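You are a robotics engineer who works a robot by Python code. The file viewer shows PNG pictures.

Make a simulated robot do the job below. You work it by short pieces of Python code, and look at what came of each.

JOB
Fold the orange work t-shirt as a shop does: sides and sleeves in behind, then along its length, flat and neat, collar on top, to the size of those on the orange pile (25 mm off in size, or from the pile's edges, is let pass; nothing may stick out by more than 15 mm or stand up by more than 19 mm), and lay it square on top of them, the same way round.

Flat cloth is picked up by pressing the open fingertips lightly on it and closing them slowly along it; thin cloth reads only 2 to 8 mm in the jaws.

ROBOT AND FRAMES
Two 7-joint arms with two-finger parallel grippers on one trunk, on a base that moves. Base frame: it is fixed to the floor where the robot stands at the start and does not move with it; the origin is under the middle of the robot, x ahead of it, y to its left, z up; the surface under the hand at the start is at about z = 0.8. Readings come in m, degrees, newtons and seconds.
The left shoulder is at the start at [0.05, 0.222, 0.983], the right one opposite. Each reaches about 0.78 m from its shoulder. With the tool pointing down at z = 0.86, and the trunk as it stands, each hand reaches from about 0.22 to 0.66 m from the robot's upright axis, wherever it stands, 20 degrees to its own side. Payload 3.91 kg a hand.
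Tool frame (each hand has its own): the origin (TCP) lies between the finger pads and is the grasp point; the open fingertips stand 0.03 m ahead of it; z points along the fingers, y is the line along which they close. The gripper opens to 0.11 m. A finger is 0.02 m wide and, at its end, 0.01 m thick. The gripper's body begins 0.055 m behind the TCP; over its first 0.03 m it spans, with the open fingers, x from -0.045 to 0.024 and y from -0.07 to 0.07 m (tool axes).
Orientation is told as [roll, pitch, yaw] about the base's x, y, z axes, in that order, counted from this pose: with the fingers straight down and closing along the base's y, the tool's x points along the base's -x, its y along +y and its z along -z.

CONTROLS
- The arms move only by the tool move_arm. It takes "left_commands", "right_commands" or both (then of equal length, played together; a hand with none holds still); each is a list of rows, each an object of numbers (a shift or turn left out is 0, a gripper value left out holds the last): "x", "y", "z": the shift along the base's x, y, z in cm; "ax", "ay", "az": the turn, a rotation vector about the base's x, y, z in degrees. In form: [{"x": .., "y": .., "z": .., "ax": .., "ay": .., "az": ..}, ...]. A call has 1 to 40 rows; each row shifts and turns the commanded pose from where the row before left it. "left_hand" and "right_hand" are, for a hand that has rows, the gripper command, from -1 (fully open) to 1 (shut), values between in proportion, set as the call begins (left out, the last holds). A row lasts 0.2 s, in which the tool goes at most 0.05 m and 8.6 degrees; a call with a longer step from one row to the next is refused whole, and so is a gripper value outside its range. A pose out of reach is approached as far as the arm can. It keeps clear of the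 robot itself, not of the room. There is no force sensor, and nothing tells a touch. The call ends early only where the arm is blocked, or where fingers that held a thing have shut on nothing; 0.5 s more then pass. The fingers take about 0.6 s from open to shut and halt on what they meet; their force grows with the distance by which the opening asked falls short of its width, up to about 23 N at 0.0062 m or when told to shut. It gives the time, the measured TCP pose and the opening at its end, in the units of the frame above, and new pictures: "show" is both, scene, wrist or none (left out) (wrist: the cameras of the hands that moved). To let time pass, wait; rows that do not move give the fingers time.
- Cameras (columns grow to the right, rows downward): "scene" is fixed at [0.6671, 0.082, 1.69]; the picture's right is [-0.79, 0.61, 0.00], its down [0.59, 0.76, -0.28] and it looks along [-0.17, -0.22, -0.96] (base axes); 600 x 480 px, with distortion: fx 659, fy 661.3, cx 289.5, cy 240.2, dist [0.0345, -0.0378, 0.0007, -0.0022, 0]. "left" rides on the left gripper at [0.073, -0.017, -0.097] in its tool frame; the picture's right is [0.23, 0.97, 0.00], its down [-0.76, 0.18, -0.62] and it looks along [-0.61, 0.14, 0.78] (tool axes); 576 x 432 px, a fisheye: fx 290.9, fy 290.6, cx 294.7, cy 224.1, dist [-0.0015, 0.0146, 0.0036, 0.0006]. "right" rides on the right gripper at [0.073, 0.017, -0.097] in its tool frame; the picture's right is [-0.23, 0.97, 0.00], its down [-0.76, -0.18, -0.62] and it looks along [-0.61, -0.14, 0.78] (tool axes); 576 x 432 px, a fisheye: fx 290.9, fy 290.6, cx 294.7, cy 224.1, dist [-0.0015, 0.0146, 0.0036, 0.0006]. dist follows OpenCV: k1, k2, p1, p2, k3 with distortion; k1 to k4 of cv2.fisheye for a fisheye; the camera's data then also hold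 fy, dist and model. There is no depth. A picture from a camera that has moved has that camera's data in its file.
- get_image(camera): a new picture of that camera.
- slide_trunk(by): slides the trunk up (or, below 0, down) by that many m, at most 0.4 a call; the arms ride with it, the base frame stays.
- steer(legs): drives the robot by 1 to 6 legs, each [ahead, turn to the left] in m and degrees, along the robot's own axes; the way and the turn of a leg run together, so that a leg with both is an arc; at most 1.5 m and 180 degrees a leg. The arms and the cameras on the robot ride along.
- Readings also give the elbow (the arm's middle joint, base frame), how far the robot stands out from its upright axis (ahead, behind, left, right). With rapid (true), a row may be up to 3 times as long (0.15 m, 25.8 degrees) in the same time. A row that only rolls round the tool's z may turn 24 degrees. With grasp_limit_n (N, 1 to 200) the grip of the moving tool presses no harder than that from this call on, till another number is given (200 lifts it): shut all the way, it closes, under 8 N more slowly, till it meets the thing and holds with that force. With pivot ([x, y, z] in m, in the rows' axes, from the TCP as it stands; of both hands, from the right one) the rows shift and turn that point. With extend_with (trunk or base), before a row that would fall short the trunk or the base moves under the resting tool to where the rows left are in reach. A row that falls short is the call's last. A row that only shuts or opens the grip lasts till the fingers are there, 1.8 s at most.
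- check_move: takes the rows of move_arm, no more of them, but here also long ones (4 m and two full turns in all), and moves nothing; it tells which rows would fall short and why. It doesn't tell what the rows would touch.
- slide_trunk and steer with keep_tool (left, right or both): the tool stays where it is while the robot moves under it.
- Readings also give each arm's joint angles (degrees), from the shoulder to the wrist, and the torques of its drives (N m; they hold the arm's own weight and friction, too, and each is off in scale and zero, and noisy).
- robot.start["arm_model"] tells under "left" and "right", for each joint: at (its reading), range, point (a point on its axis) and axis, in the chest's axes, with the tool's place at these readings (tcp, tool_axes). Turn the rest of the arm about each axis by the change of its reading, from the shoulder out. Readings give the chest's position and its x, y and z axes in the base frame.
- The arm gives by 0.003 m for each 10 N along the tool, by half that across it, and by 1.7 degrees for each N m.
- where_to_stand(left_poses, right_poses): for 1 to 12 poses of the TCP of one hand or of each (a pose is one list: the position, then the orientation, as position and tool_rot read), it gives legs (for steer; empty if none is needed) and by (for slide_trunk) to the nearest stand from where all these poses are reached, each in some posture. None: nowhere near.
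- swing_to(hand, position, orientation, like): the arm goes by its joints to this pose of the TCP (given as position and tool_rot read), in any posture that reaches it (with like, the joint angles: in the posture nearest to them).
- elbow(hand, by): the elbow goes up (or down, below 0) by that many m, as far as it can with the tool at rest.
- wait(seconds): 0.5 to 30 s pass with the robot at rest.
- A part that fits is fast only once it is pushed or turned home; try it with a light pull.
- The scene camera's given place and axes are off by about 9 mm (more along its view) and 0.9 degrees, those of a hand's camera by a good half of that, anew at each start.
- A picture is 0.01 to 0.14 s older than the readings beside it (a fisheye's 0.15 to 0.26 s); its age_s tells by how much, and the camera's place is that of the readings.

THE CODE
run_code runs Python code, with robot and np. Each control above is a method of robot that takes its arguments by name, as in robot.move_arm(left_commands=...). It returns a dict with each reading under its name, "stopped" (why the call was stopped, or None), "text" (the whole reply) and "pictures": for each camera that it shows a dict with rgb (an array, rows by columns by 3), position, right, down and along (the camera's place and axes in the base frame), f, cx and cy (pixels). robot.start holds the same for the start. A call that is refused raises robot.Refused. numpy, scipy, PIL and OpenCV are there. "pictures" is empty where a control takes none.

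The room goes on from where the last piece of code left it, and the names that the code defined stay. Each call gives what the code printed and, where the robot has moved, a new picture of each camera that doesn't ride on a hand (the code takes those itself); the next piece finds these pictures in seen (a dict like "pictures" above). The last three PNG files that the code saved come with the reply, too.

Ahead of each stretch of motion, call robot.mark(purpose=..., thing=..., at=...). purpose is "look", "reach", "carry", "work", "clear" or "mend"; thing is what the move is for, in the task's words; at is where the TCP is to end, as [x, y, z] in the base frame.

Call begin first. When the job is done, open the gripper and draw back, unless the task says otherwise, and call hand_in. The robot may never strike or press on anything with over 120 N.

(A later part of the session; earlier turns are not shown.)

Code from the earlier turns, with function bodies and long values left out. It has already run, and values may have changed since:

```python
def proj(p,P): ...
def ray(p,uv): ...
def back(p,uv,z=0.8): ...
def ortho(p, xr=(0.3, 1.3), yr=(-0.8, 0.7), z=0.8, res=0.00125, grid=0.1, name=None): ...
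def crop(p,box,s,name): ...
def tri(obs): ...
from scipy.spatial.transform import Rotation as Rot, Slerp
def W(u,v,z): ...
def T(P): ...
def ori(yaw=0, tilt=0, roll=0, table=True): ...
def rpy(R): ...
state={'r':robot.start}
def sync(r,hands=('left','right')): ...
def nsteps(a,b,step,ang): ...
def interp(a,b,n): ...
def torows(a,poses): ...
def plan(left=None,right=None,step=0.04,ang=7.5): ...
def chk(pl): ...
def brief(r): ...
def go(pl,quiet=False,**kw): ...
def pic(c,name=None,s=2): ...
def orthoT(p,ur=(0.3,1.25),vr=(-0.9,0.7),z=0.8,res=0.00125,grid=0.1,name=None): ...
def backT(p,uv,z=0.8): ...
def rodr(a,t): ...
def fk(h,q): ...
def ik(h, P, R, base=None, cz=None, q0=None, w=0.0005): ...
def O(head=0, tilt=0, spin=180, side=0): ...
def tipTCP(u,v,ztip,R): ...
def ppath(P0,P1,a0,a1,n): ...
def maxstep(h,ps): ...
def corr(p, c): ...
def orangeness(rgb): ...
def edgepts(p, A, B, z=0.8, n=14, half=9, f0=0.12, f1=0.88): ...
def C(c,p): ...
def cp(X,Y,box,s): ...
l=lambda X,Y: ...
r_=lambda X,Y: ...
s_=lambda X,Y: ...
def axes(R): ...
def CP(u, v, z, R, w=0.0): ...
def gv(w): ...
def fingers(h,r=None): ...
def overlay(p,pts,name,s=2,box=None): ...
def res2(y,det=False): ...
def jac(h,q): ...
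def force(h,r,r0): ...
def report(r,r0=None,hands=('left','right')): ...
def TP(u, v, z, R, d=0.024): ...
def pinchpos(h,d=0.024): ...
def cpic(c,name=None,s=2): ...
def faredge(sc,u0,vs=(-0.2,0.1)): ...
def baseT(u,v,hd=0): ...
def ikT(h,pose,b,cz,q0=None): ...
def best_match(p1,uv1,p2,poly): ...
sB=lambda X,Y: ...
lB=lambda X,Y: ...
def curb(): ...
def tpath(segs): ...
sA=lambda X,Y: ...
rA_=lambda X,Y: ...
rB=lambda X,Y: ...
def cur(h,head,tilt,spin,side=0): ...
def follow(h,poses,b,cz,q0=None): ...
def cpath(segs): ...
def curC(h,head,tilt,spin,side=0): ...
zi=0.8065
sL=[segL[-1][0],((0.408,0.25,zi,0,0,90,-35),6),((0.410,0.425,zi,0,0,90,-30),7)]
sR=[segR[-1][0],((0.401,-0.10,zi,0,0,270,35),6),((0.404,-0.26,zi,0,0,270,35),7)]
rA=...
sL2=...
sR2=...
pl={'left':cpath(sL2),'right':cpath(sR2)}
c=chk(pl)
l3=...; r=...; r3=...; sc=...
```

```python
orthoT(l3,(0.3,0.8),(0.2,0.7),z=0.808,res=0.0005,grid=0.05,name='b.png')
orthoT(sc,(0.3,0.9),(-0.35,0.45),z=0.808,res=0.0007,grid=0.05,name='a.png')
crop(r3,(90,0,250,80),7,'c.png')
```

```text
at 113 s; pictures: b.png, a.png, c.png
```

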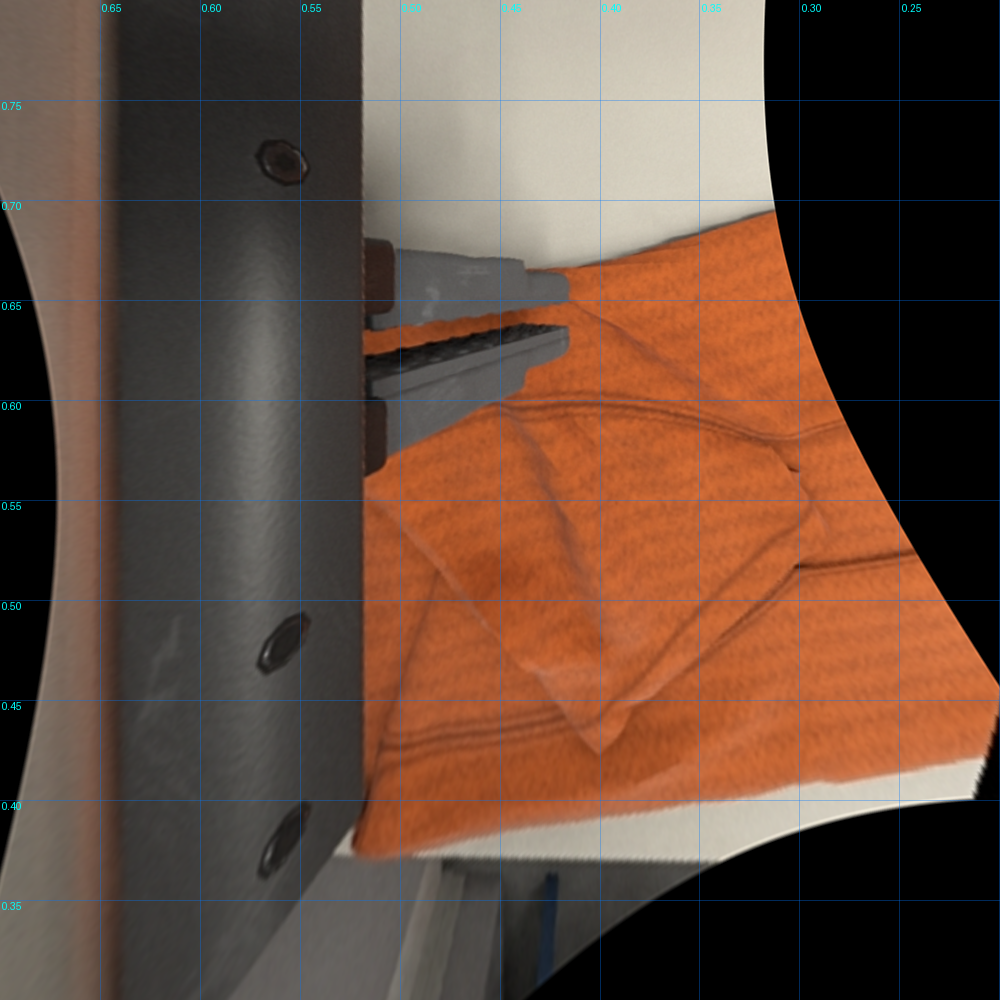

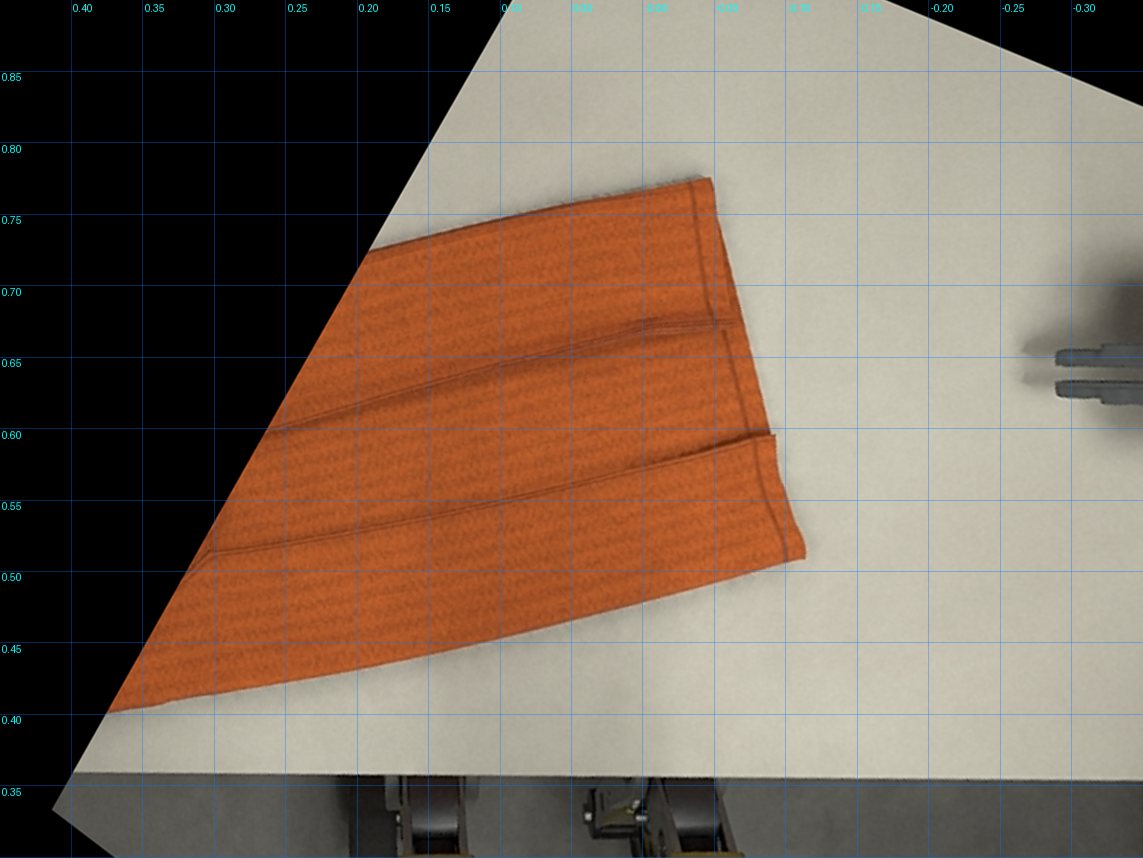

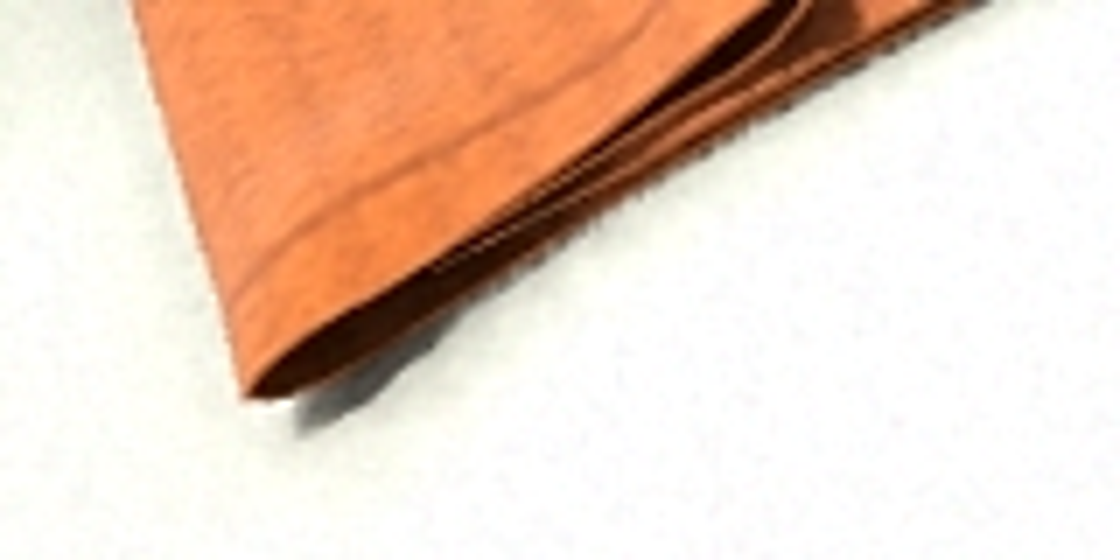

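```python
segR=[curC('right',0,0,270,35),((0.629,-0.056,0.85,14,0,270,20),8),((0.629,-0.056,0.812,14,0,270,20),4)]
segL=[curC('left',0,0,90,-22),((0.655,0.27,0.92,0,0,150,-8),8),((0.655,0.21,0.93,0,0,180,0),4)]
pl={'left':cpath(segL),'right':cpath(segR)}
print([maxstep(h,p) for h,p in pl.items()])
drag=cpath([(0.629,-0.056,0.802,14,0,270,20),((0.575,-0.22,0.802,7,0,270,20),7),((0.545,-0.36,0.802,1,0,270,20),6),((0.54,-0.49,0.802,0,0,270,20),6)])
b,cz=curb()
for n in (7,13,19): print(follow('right',pl['right']+drag[:n],b,cz))
c=chk(pl)
if 'fall short' not in c['text']:
    robot.mark(purpose='reach',thing='hem of the t-shirt',at=pl['right'][-1][0].tolist())
    r=go(pl,left_hand=gv(0.045),right_hand=gv(0.105),quiet=True); rA=r; report(r)
    r=go({'right':cpath([segR[-1][0],((0.629,-0.056,0.8025,14,0,270,20),2)])},quiet=True); report(r,rA,['right'])
    r3=cpic('right','c.png'); l3=cpic('left','b.png')
```

```text
[(np.float64(2.273160700473398), np.float64(7.761719311834836)), (np.float64(2.8443502322366614), np.float64(2.5647322829111756))]
r q[88, 56, -104, 93, -73, 65, -65] err 0.0,0.0 elbow [0.35, -0.44, 1.09]
r q[88, 73, -104, 89, -70, 69, -81] err 0.0,0.0 elbow [0.28, -0.49, 1.09]
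r q[86, 74, -104, 64, -63, 78, -105] err 0.0,0.0 elbow [0.27, -0.49, 1.09]
12 rows: every row is in reach
left err mm [-1.1 -0.2 -0.4] w 0.0452 F    right err mm [ 0.   0.2 -0.8] w 0.1053 F    
right err mm [0.3 0.6 1.3] w 0.1053 F [-1.2 -0.4  4.4]
at 116 s; pictures: scene, c.png, b.png
```

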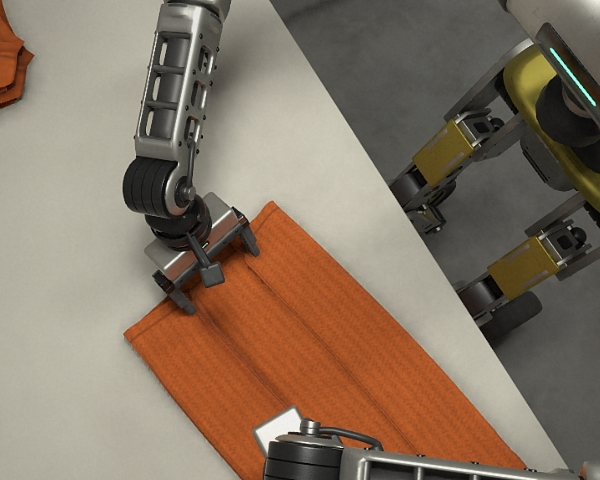

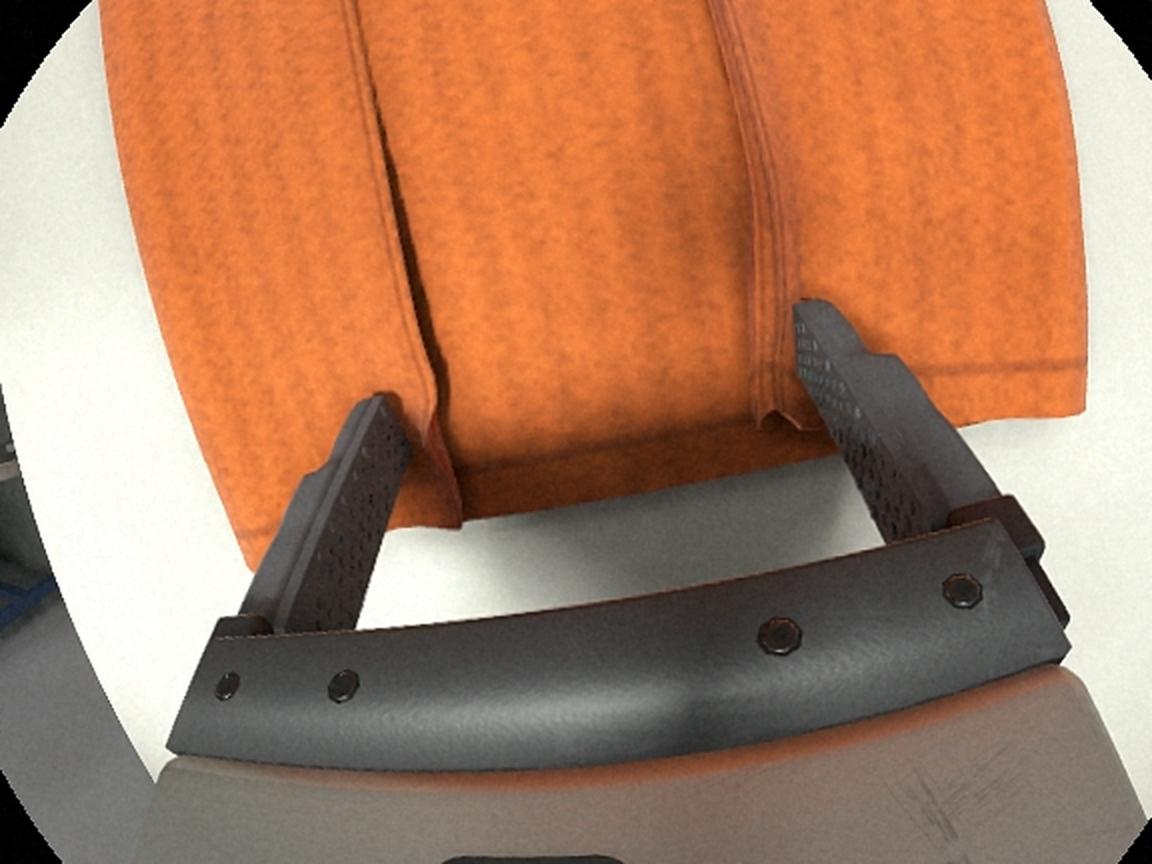

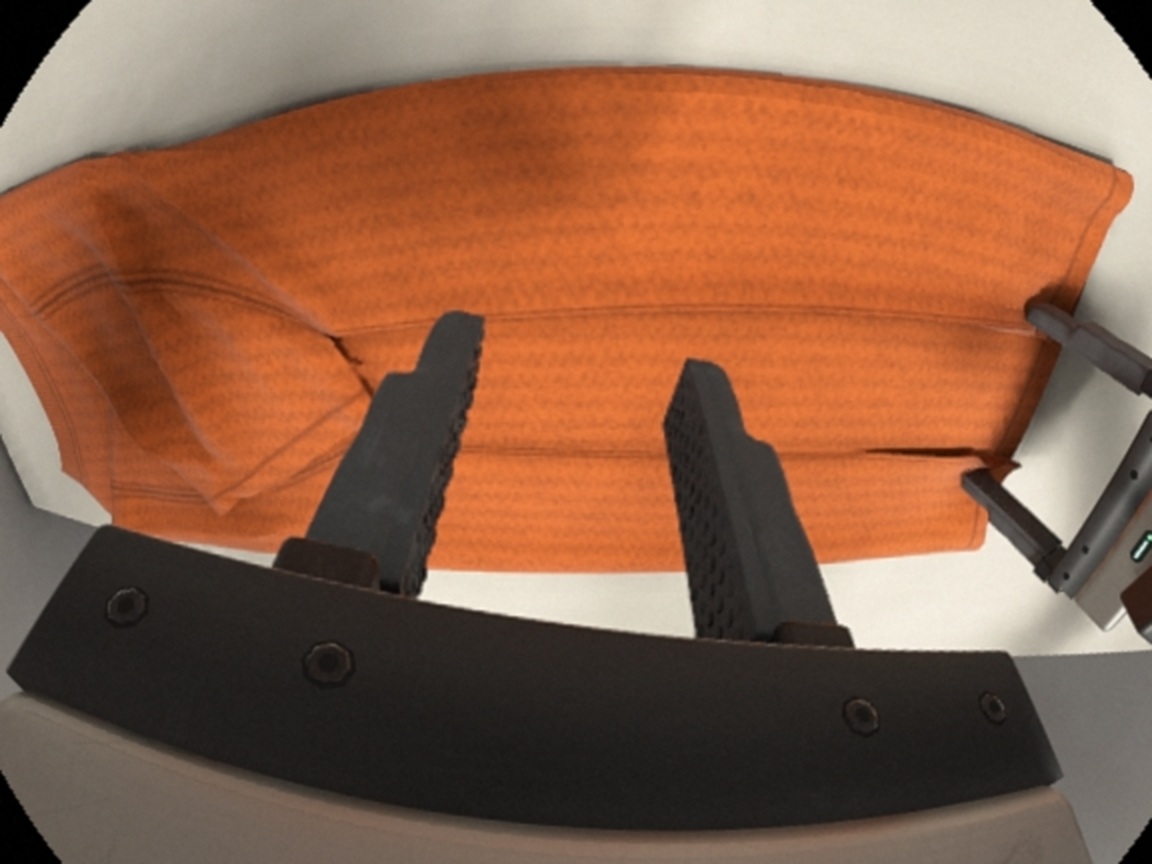

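```python
drag=cpath([(0.629,-0.056,0.8025,14,0,270,20),((0.585,-0.21,0.8025,7,0,270,20),8),((0.55,-0.36,0.8025,1,0,270,20),6),((0.54,-0.49,0.8025,0,0,270,20),6)])
robot.mark(purpose='carry',thing='the t-shirt strip, along the table',at=drag[-1][0].tolist())
r=go({'right':drag[:8]},quiet=True); report(r,rA,['right'])
r3=cpic('right','c.png'); l3=cpic('left','b.png')
sc=cpic('scene');orthoT(sc,(0.3,0.9),(-0.45,0.45),z=0.808,res=0.0008,grid=0.05,name='a.png')
```

```text
right err mm [0.3 1.8 1.5] w 0.1053 F [-1.9  0.1  9. ]
at 118 s; pictures: scene, c.png, b.png, a.png
```

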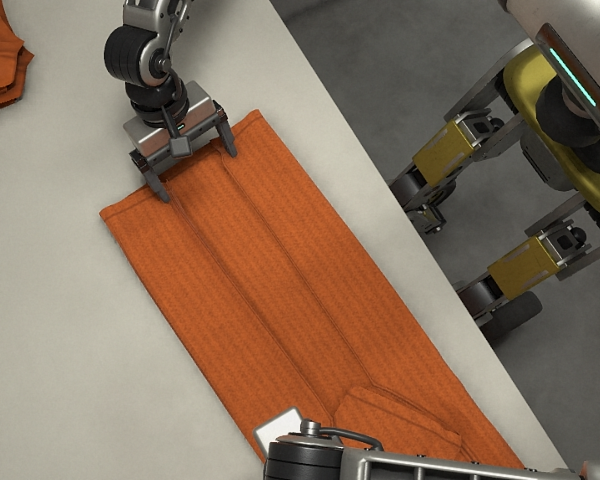

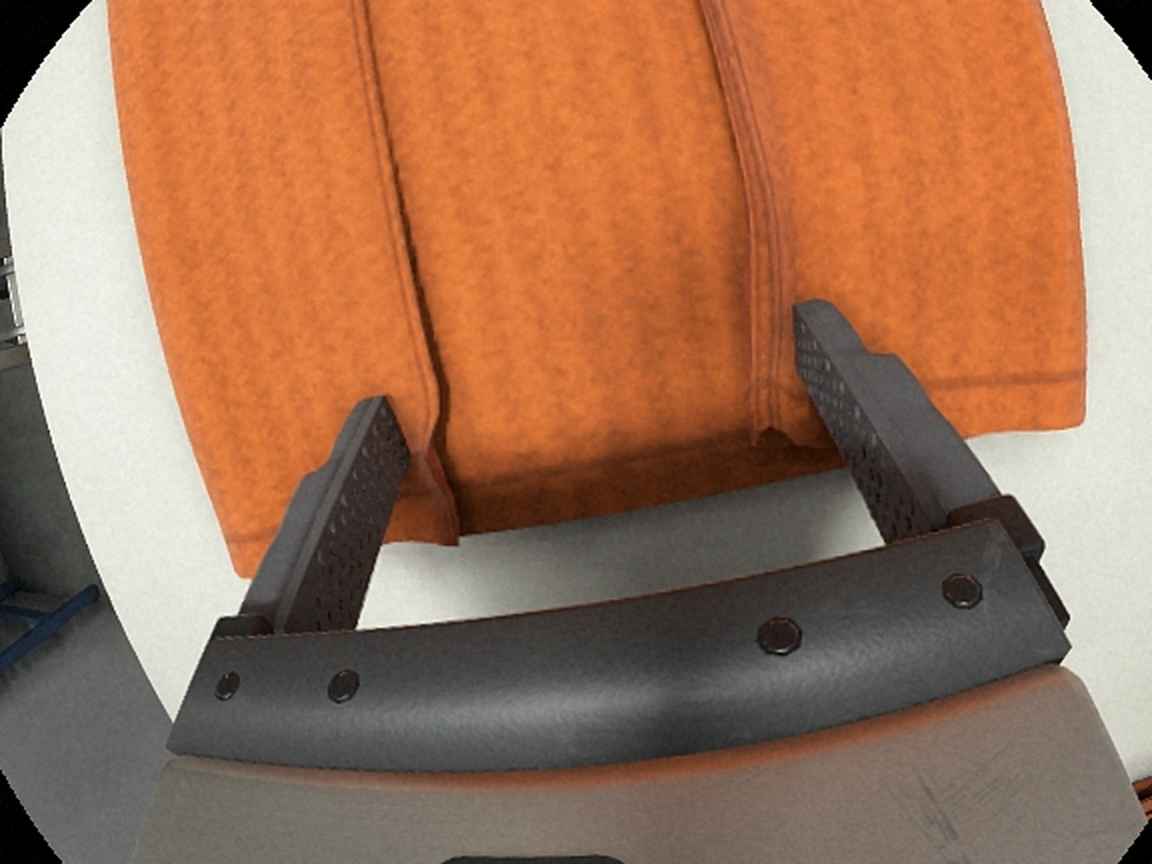

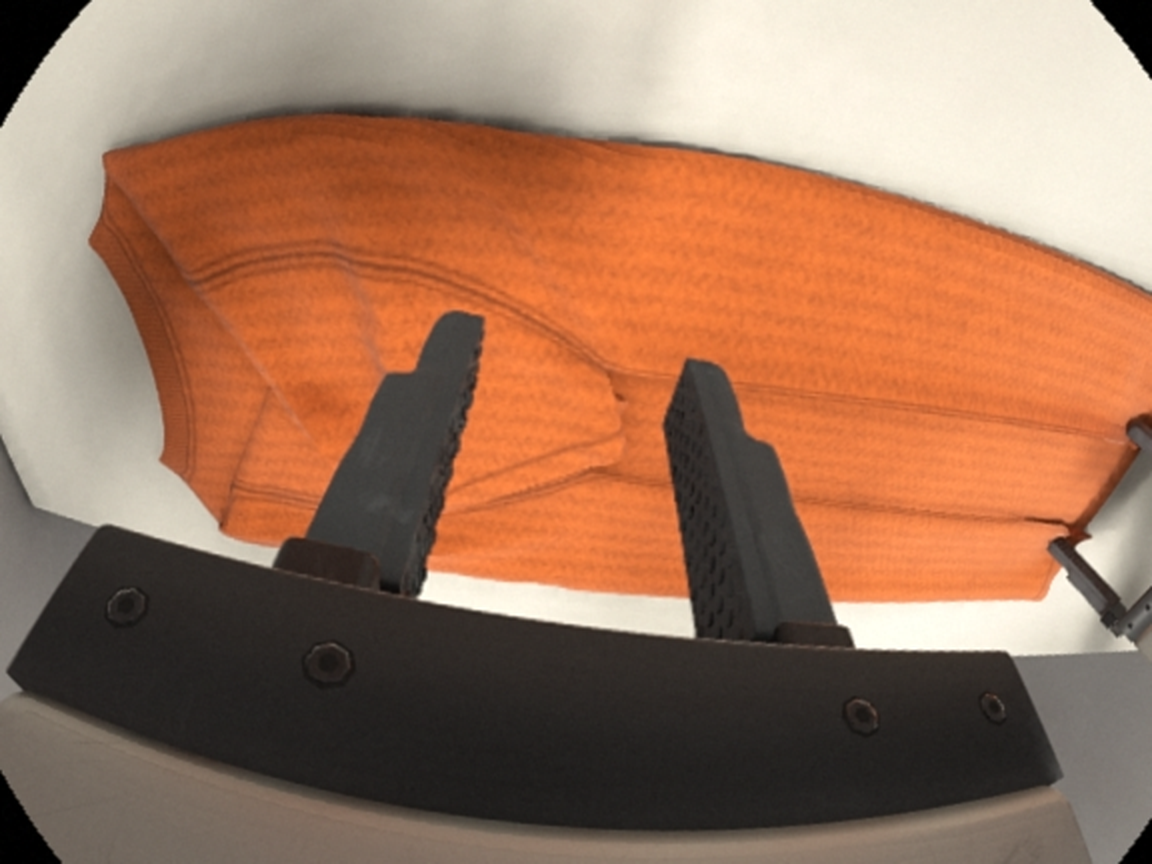

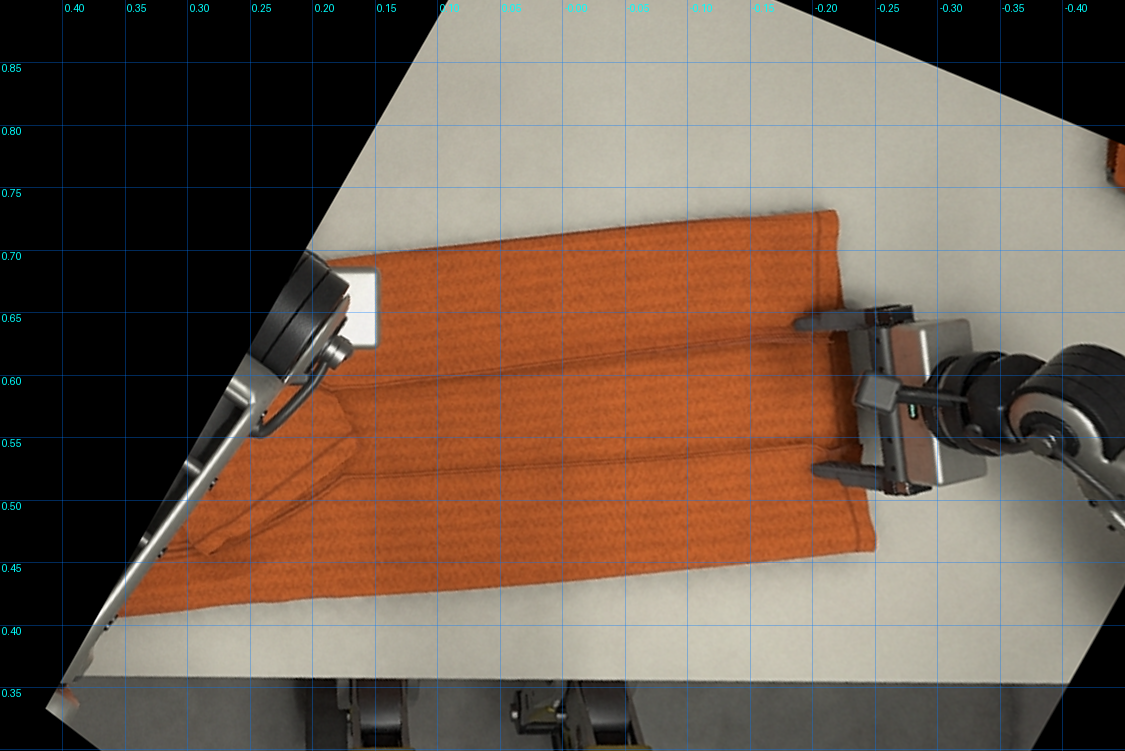

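```python
orthoT(l3,(0.35,0.8),(-0.3,0.55),z=0.807,res=0.0007,grid=0.05,name='a.png')
orthoT(r3,(0.4,0.8),(-0.3,-0.05),z=0.807,res=0.0004,grid=0.05,name='b.png')
print(backT(l3,np.array([(89,240),(160,460),(104,153),(221,528)])/2-.25,0.806).round(4))
def segdist(a,b,c,d,n=12):
    s=np.linspace(0,1,n)[:,None]; P=a+(b-a)*s; Q=c+(d-c)*s
    return np.linalg.norm(P[:,None]-Q[None],axis=2).min()
def caps(h,q):
    p,Rm,pts=fk(h,q); X,Y,Z=Rm.T; sy=-0.017 if h=='left' else 0.017
    return [('up',pts[1],pts[3],0.055),('fore',pts[3],pts[5],0.048),('wr',pts[5],p-0.1*Z,0.045),('body',p-0.075*Z-0.045*Y-0.008*X,p-0.075*Z+0.045*Y-0.008*X,0.038),('cam',p-0.1*Z+0.075*X+sy*Y,p-0.14*Z+0.03*X,0.022),('fing',p-0.05*Z,p+0.025*Z,0.02)]
def clear(qL,qR):
    best=(9,)
    for n1,a,b_,r1 in caps('left',qL):
        for n2,c,d,r2 in caps('right',qR):
            e=segdist(a,b_,c,d)-r1-r2
            if e<best[0]: best=(round(e,3),n1,n2)
    return best
def sim(pl,b,cz,q0=None,show=None,w=0.002):
    q=dict(q0) if q0 else {h:state['r'][h+'_joint angles'] for h in ('left','right')}
    n=len(next(iter(pl.values())))
    for i in range(n):
        bi=b[i] if isinstance(b,list) else b; ci_=cz[i] if isinstance(cz,list) else cz
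        err={}
        for h in pl: q[h],ep,er=ik(h,*pl[h][i],base=bi,cz=ci_,q0=q[h],w=w); err[h]=(ep,er)
        if show is None or i in show or i==n-1:
            B=Rot.from_euler('z',bi[2],degrees=True).as_matrix()
            el={h:T(B@fk(h,q[h])[2][3]+np.array([bi[0],bi[1],ci_])).round(2).tolist() for h in q}
            print(i,'L',np.array(q['left']).astype(int).tolist(),err.get('left'),el['left'],'R',np.array(q['right']).astype(int).tolist(),err.get('right'),el['right'],clear(q['left'],q['right']))
    return q
```

```text
[[0.6165 0.4733 0.806 ]
 [0.4663 0.4546 0.806 ]
 [0.6644 0.4543 0.806 ]
 [0.4122 0.4172 0.806 ]]
at 118 s; pictures: a.png, b.png
```

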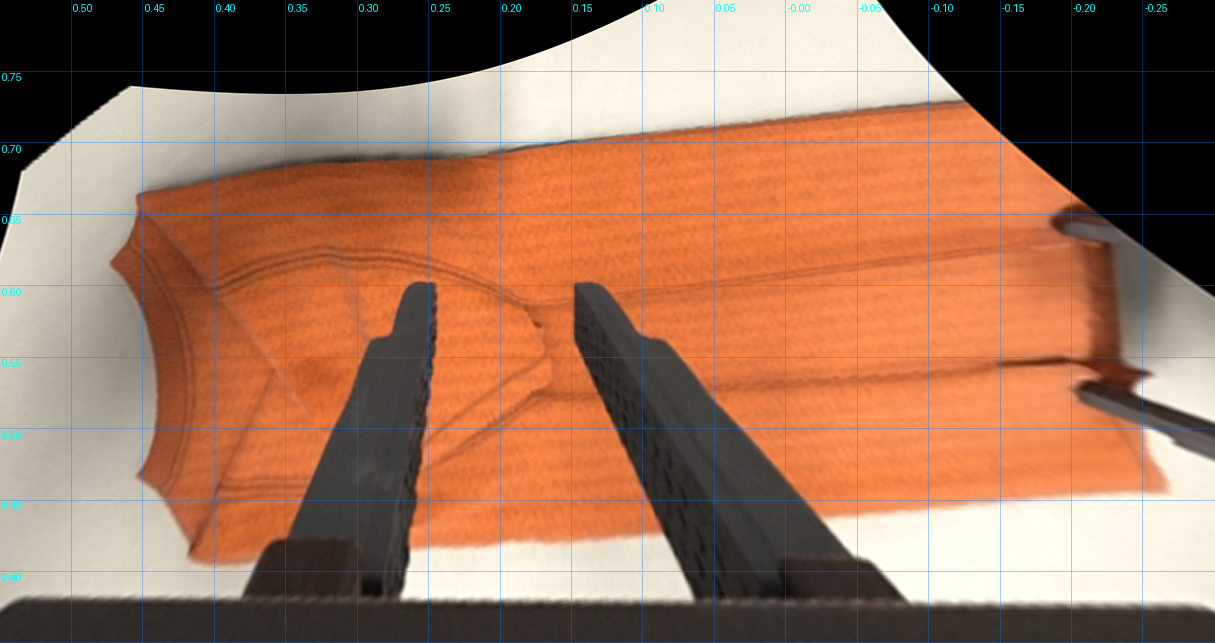

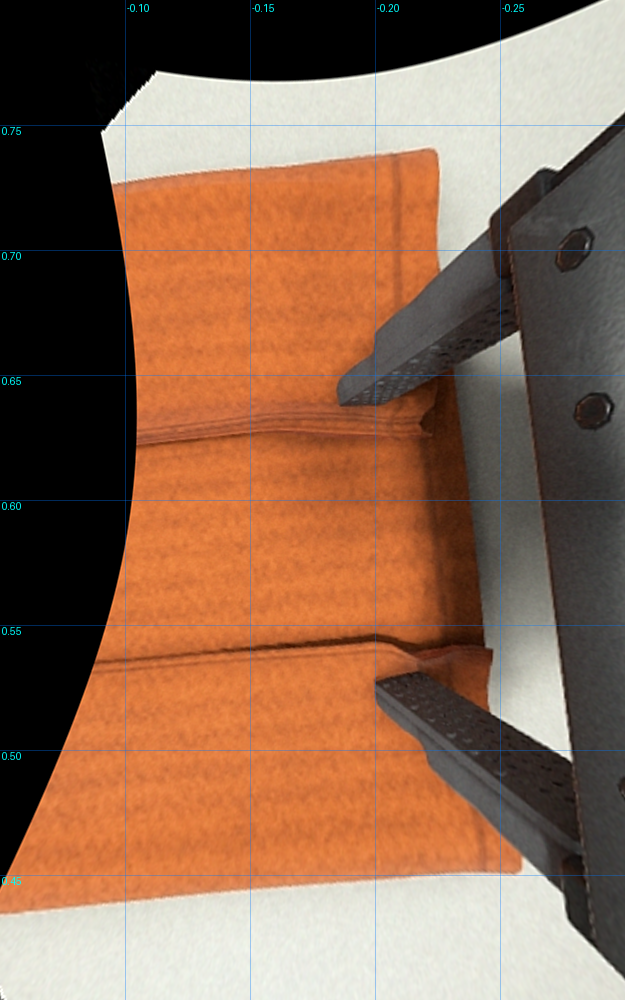

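```python
ax_=np.array([-0.077,0.997]); nx_=np.array([0.997,0.077])
eF=np.array([0.690,-0.226]); eN=np.array([0.500,-0.247])
def hp(e,t,z,tilt,lean,head=95): p=e+ax_*t; return (p[0],p[1],z,head,tilt,90,-lean)
def hemsegs(e,l0,l1,l2):
    return [hp(e,0.04,0.806,0,l0),(hp(e,0.04,0.90,0,l0),3),(hp(e,0.04,1.05,0,l0),4),(hp(e,0.05,1.18,0,l1),4),(hp(e,0.10,1.10,-5,l1),3),(hp(e,0.24,0.97,-22,l2),5),(hp(e,0.37,0.84,-40,l2),5)]
for nm,pl in (('B',{'left':tpath(hemsegs(eN,0,0,0)),'right':tpath(hemsegs(eF,0,10,25))}),):
  for b,cz in ((baseT(0.21,0.015,0),1.12),(baseT(0.20,0.015,10),1.15),(baseT(0.19,0.02,20),1.15)):
    print(nm,np.round(b,2),cz); sim(pl,b,cz,q0={'left':[100,20,-110,70,-80,80,0],'right':[100,45,-110,85,-80,80,40]},show=(0,6,10,13,18))
```

```text
B [ 0.21 -0.02 -8.6 ] 1.12
0 L [74, -22, -90, 76, -106, 90, 103] (18.8, 2.3) [0.52, 0.11, 1.05] R [96, 41, -111, 93, -86, 72, 46] (0.0, 0.0) [0.5, -0.39, 1.14] (np.float64(0.048), 'cam', 'body')
6 L [121, -22, -90, 70, -59, 87, 97] (18.3, 2.2) [0.49, 0.11, 1.26] R [116, 40, -101, 87, -71, 97, 42] (0.0, 0.0) [0.48, -0.38, 1.22] (np.float64(0.04), 'fore', 'fore')
10 L [139, -22, -90, 55, -41, 98, 86] (21.3, 2.5) [0.44, 0.11, 1.32] R [128, 36, -95, 80, -69, 105, 41] (0.0, 0.0) [0.46, -0.37, 1.27] (np.float64(0.015), 'body', 'fore')
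13 L [133, -11, -93, 80, -47, 82, 94] (0.0, 0.0) [0.47, 0.16, 1.32] R [122, 32, -98, 91, -74, 97, 53] (0.0, 0.0) [0.48, -0.35, 1.26] (np.float64(0.023), 'wr', 'fore')
18 L [125, 24, -109, 132, -74, 46, 107] (0.0, 0.0) [0.49, 0.34, 1.28] R [114, 1, -109, 95, -95, 89, 81] (0.0, 0.0) [0.53, -0.19, 1.24] (np.float64(-0.014), 'cam', 'wr')
23 L [111, 63, -146, 141, -107, 20, 79] (0.0, 0.0) [0.4, 0.5, 1.16] R [67, -22, -90, 63, -149, 114, 62] (39.2, 4.4) [0.51, -0.08, 1.02] (np.float64(-0.009), 'cam', 'fore')
B [ 0.2  -0.02  1.4 ] 1.15
0 L [64, -22, -90, 79, -116, 88, 95] (54.4, 6.6) [0.47, 0.16, 1.03] R [94, 55, -115, 99, -91, 69, 49] (0.0, 0.0) [0.51, -0.39, 1.15] (np.float64(0.056), 'cam', 'body')
6 L [119, -22, -90, 78, -62, 79, 94] (54.1, 6.5) [0.46, 0.16, 1.28] R [117, 56, -104, 98, -74, 96, 46] (0.0, 0.0) [0.49, -0.4, 1.23] (np.float64(0.054), 'body', 'up')
10 L [140, -22, -90, 64, -40, 87, 82] (48.1, 5.8) [0.4, 0.14, 1.36] R [130, 51, -98, 92, -71, 105, 47] (0.0, 0.0) [0.48, -0.38, 1.28] (np.float64(0.045), 'cam', 'body')
13 L [130, -21, -92, 74, -49, 80, 87] (0.0, 0.0) [0.44, 0.16, 1.32] R [123, 46, -102, 102, -77, 96, 58] (0.0, 0.0) [0.51, -0.36, 1.27] (np.float64(0.029), 'cam', 'wr')
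18 L [120, 13, -111, 123, -74, 42, 97] (0.0, 0.0) [0.46, 0.34, 1.29] R [111, 13, -113, 103, -99, 90, 88] (0.0, 0.0) [0.57, -0.2, 1.25] (np.float64(-0.013), 'cam', 'wr')
23 L [101, 45, -138, 129, -92, 16, 66] (0.0, 0.0) [0.39, 0.48, 1.18] R [65, -22, -90, 49, -149, 112, 64] (3.4, 0.4) [0.5, -0.02, 1.04] (np.float64(-0.01), 'cam', 'wr')
B [ 1.90e-01 -1.00e-02  1.14e+01] 1.15
0 L [58, -22, -90, 83, -121, 87, 88] (92.6, 11.2) [0.42, 0.2, 1.01] R [96, 71, -116, 105, -94, 70, 49] (0.0, 0.0) [0.51, -0.39, 1.15] (np.float64(0.086), 'cam', 'body')
6 L [124, -22, -90, 82, -58, 71, 87] (93.0, 10.8) [0.41, 0.2, 1.3] R [119, 72, -103, 104, -78, 102, 48] (0.0, 0.0) [0.5, -0.4, 1.2] (np.float64(0.046), 'body', 'up')
10 L [146, -22, -90, 69, -34, 80, 75] (80.9, 9.7) [0.35, 0.18, 1.37] R [132, 65, -96, 98, -75, 113, 50] (0.0, 0.0) [0.5, -0.38, 1.24] (np.float64(0.057), 'body', 'up')
13 L [132, -22, -90, 76, -48, 76, 81] (33.8, 4.0) [0.39, 0.19, 1.33] R [124, 62, -101, 109, -80, 103, 60] (0.0, 0.0) [0.52, -0.36, 1.23] (np.float64(0.04), 'body', 'up')
18 L [113, 4, -105, 112, -71, 48, 87] (0.0, 0.0) [0.42, 0.34, 1.26] R [108, 28, -111, 112, -102, 96, 91] (0.0, 0.0) [0.6, -0.2, 1.23] (np.float64(-0.018), 'cam', 'wr')
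23 L [89, 37, -120, 119, -80, 28, 52] (0.0, 0.0) [0.34, 0.49, 1.14] R [86, -13, -121, 62, -105, 100, 83] (0.0, 0.0) [0.55, 0.0, 1.12] (np.float64(-0.014), 'cam', 'wr')
at 118 s; pictures: none, as the robot has not moved
```

```python
ax_=np.array([-0.03,1.0]); 
eF=np.array([0.660,-0.340]); eN=np.array([0.450,-0.347])
def hp(e,t,z,tilt,lean,spin=90,head=92): p=e+ax_*t; return (p[0],p[1],z,head,tilt,spin,-lean)
def hemsegs(e,l0,l1,l2,spin=90):
    return [hp(e,0.04,0.806,0,l0,spin),(hp(e,0.05,0.90,0,l0,spin),3),(hp(e,0.06,1.05,0,l0,spin),4),(hp(e,0.07,1.17,0,l0,spin),4),(hp(e,0.12,1.09,-5,l1,spin),3),(hp(e,0.20,1.0,-12,l1,spin),3),(hp(e,0.375,0.84,-35,l2,spin),6)]
pl={'left':tpath(hemsegs(eF,20,15,0)),'right':tpath(hemsegs(eN,12,8,0))}
for b1,b2,cz in ((baseT(0.19,0.0,-25),baseT(0.19,0.0,5),1.12),(baseT(0.17,-0.01,-28),baseT(0.17,-0.01,8),1.14)):
    print(np.round(b1,2),cz)
    q=sim({h:p[:17] for h,p in pl.items()},b1,cz,q0={'left':[100,20,-110,70,-80,80,0],'right':[100,45,-110,85,-80,80,40]},show=(0,6,10,13))
    q=sim({h:p[16:] for h,p in pl.items()},b2,cz,q0=q,show=(0,3))
```

```text
[ 1.90e-01 -3.00e-02 -3.36e+01] 1.12
0 L [92, -15, -115, 49, -93, 73, 94] (0.0, 0.0) [0.55, -0.02, 1.12] R [94, 54, -112, 130, -110, 67, 53] (0.0, 0.0) [0.22, -0.51, 1.13] (np.float64(0.045), 'wr', 'cam')
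6 L [114, -10, -103, 52, -81, 91, 86] (0.0, 0.0) [0.54, 0.0, 1.23] R [119, 51, -91, 125, -72, 89, 48] (0.0, 0.0) [0.21, -0.5, 1.22] (np.float64(0.038), 'wr', 'cam')
10 L [123, -18, -99, 29, -78, 103, 71] (0.0, 0.0) [0.49, -0.02, 1.27] R [130, 44, -85, 109, -58, 101, 45] (0.0, 0.0) [0.22, -0.47, 1.27] (np.float64(0.034), 'fore', 'cam')
13 L [119, 6, -98, 70, -77, 90, 90] (0.0, 0.0) [0.57, 0.08, 1.26] R [127, 36, -90, 120, -63, 94, 57] (0.0, 0.0) [0.26, -0.45, 1.27] (np.float64(0.048), 'wr', 'cam')
16 L [113, 29, -103, 103, -87, 75, 103] (0.0, 0.0) [0.61, 0.19, 1.22] R [122, 14, -97, 124, -73, 85, 79] (0.0, 0.0) [0.35, -0.38, 1.27] (np.float64(0.048), 'wr', 'cam')
0 L [108, -11, -96, 69, -83, 73, 80] (0.0, 0.0) [0.5, 0.17, 1.21] R [134, 39, -105, 143, -63, 86, 97] (10.8, 1.2) [0.45, -0.37, 1.29] (np.float64(0.04), 'wr', 'cam')
3 L [96, 12, -98, 89, -85, 59, 75] (0.0, 0.0) [0.51, 0.29, 1.15] R [120, 5, -112, 128, -68, 81, 112] (0.0, 0.0) [0.52, -0.2, 1.26] (np.float64(0.062), 'wr', 'cam')
6 L [80, 30, -95, 90, -76, 51, 48] (0.0, 0.0) [0.47, 0.38, 1.07] R [105, -21, -120, 96, -65, 87, 108] (0.0, 0.0) [0.51, -0.07, 1.18] (np.float64(0.07), 'wr', 'cam')
[  0.17  -0.04 -36.6 ] 1.14
0 L [90, -8, -115, 52, -96, 71, 95] (0.0, 0.0) [0.55, -0.03, 1.13] R [91, 44, -111, 122, -111, 65, 53] (0.0, 0.0) [0.22, -0.51, 1.14] (np.float64(0.044), 'wr', 'cam')
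6 L [111, -2, -103, 58, -85, 89, 89] (0.0, 0.0) [0.55, 0.01, 1.24] R [115, 44, -92, 121, -76, 85, 48] (0.0, 0.0) [0.2, -0.5, 1.24] (np.float64(0.044), 'fore', 'cam')
10 L [121, -7, -98, 43, -80, 101, 77] (0.0, 0.0) [0.52, -0.01, 1.29] R [126, 38, -85, 107, -62, 98, 44] (0.0, 0.0) [0.21, -0.47, 1.29] (np.float64(0.039), 'fore', 'cam')
13 L [116, 14, -98, 75, -81, 90, 91] (0.0, 0.0) [0.58, 0.08, 1.27] R [122, 29, -90, 116, -68, 91, 57] (0.0, 0.0) [0.25, -0.45, 1.28] (np.float64(0.054), 'wr', 'cam')
16 L [110, 36, -103, 105, -92, 76, 102] (0.0, 0.0) [0.6, 0.19, 1.22] R [118, 8, -98, 118, -78, 84, 76] (0.0, 0.0) [0.33, -0.37, 1.28] (np.float64(0.05), 'wr', 'cam')
0 L [103, -14, -94, 63, -86, 73, 74] (0.0, 0.0) [0.48, 0.17, 1.2] R [130, 40, -108, 143, -69, 86, 100] (8.7, 1.0) [0.46, -0.37, 1.29] (np.float64(0.041), 'wr', 'cam')
3 L [90, 8, -95, 81, -86, 60, 67] (0.0, 0.0) [0.48, 0.28, 1.14] R [115, 7, -114, 126, -73, 83, 113] (0.0, 0.0) [0.52, -0.2, 1.26] (np.float64(0.061), 'wr', 'cam')
6 L [75, 24, -91, 79, -76, 55, 40] (0.0, 0.0) [0.44, 0.36, 1.07] R [99, -18, -121, 92, -70, 89, 107] (0.0, 0.0) [0.51, -0.08, 1.17] (np.float64(0.059), 'fore', 'fore')
at 118 s; pictures: none, as the robot has not moved
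```

```python
drag=cpath([(0.585,-0.21,0.8025,7,0,270,20),((0.546,-0.32,0.8025,1.5,0,270,20),6),((0.535,-0.325,0.87,1.5,0,270,14),3)])
robot.mark(purpose='carry',thing='the t-shirt strip, along the table',at=drag[5][0].tolist())
r=go({'right':drag},quiet=True); report(r,hands=['right'])
r3=cpic('right'); l3=cpic('left')
orthoT(l3,(0.35,0.8),(-0.3,0.55),z=0.807,res=0.0007,grid=0.05,name='b.png')
orthoT(r3,(0.35,0.75),(-0.4,-0.1),z=0.807,res=0.0005,grid=0.05,name='c.png')
sc=cpic('scene');orthoT(sc,(0.3,0.85),(-0.5,0.4),z=0.808,res=0.0008,grid=0.05,name='a.png')
```

```text
right err mm [-0.1  0.5 -0.1] w 0.1053 F
at 120 s; pictures: scene, b.png, c.png, a.png
```

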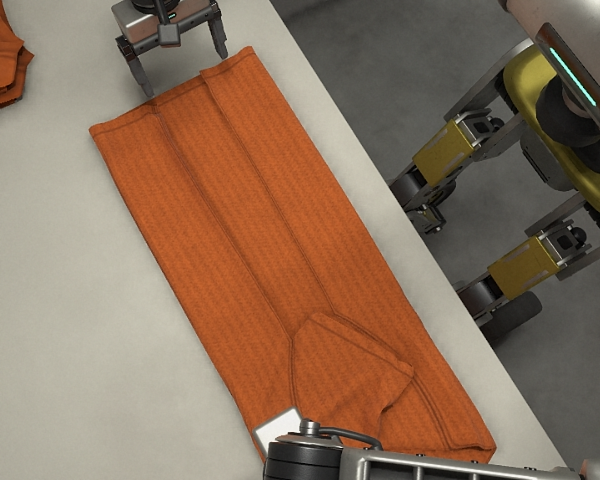

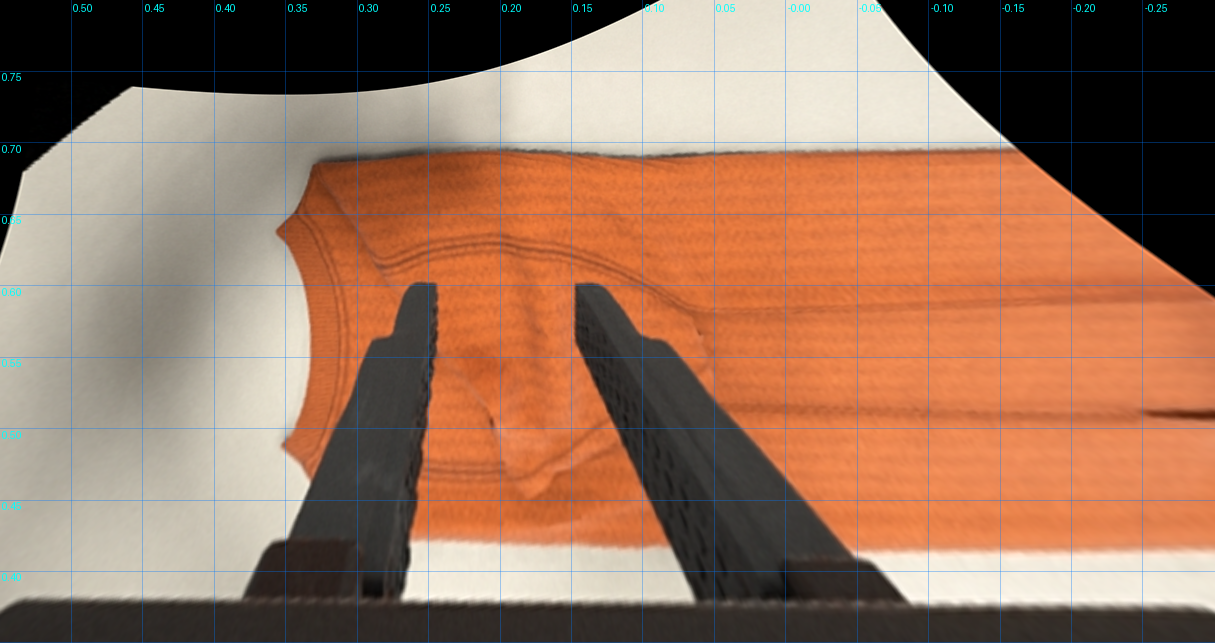

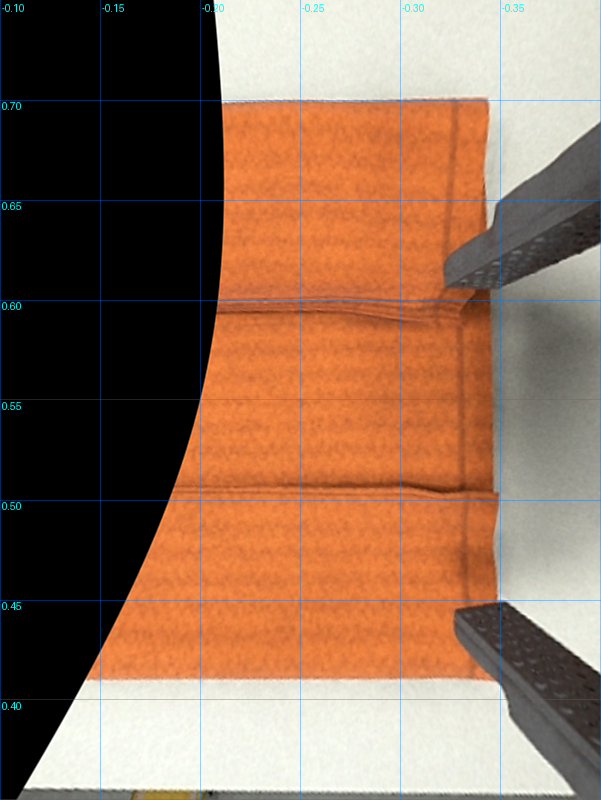

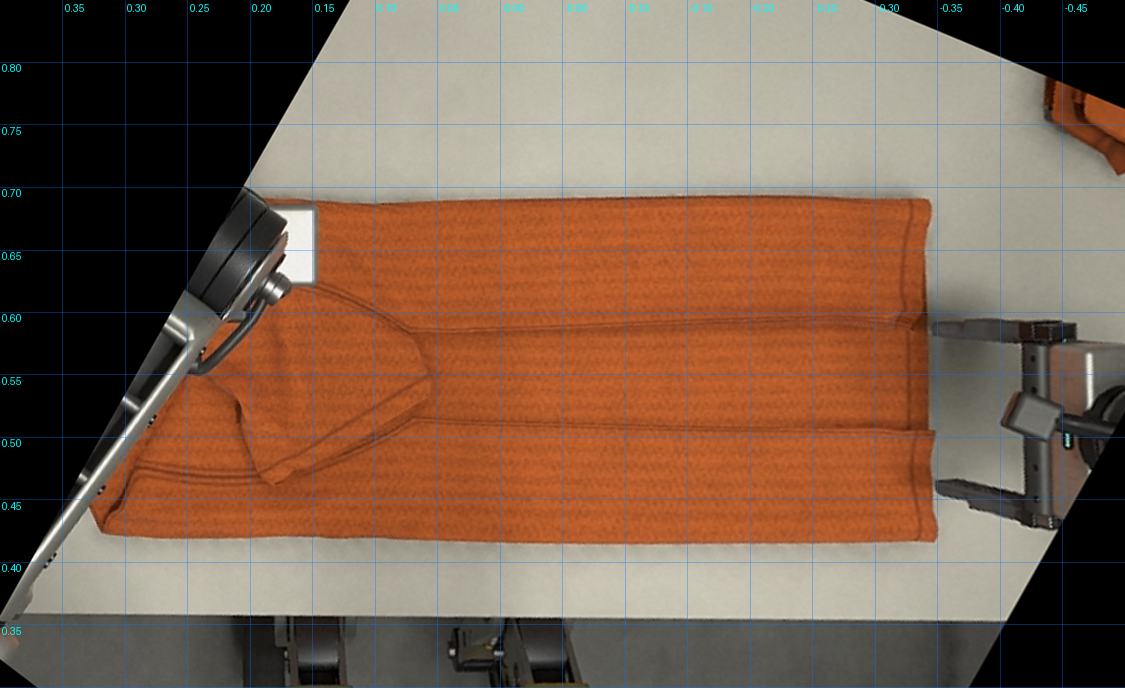

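```python
seg=[curC('left',0,0,180,0),((0.683,0.245,0.84,0,0,180,0),3),((0.683,0.245,0.805,0,0,180,0),3),((0.683,0.245,0.805,0,0,180,0),1),((0.66,0.20,0.885,0,6,180,0),4)]
pl={'left':cpath(seg)}
c=chk(pl)
if 'fall short' not in c['text']:
    robot.mark(purpose='work',thing='pat the far shoulder fold flat',at=pl['left'][5][0].tolist())
    r=go(pl,left_hand=gv(0.085),quiet=True)
    robot.mark(purpose='reach',thing='hem corners of the t-shirt',at=W(0.65,-0.32,0.84).tolist())
    r=robot.steer(legs=[[0.055,-28.3]]); sync(r); brief(r); print(T(np.r_[r['robot x, y, heading'][:2],0]))
    sc=cpic('scene');orthoT(sc,(0.3,0.85),(-0.5,0.4),z=0.808,res=0.0008,grid=0.05,name='a.png')
    l3=cpic('left','b.png')
```

```text
11 rows: every row is in reach
t 125.0 stopped None base [0.1703, -0.0222, -37.0] chest z 1.1033
  left uvz [ 0.7395 -0.0969  0.9152] rot [0.1, 5.8, 142.7] w 0.0853 q [109.4, 28.1, -122.2, 77.7, -71.6, 68.2, 42.0] tq [10.51, -0.59, 6.17, -3.17, -0.09, 0.11, -0.11]
  right uvz [ 0.3752 -0.4931  0.9007] rot [0.0, 14.1, -125.7] w 0.1053 q [97.2, 74.1, -102.1, 101.6, -76.2, 78.5, -65.5] tq [8.78, -1.15, 7.28, -0.82, 0.15, -0.12, 0.0]
[0.1717049  0.00351548 0.        ]
at 125 s; pictures: scene, a.png, b.png
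```

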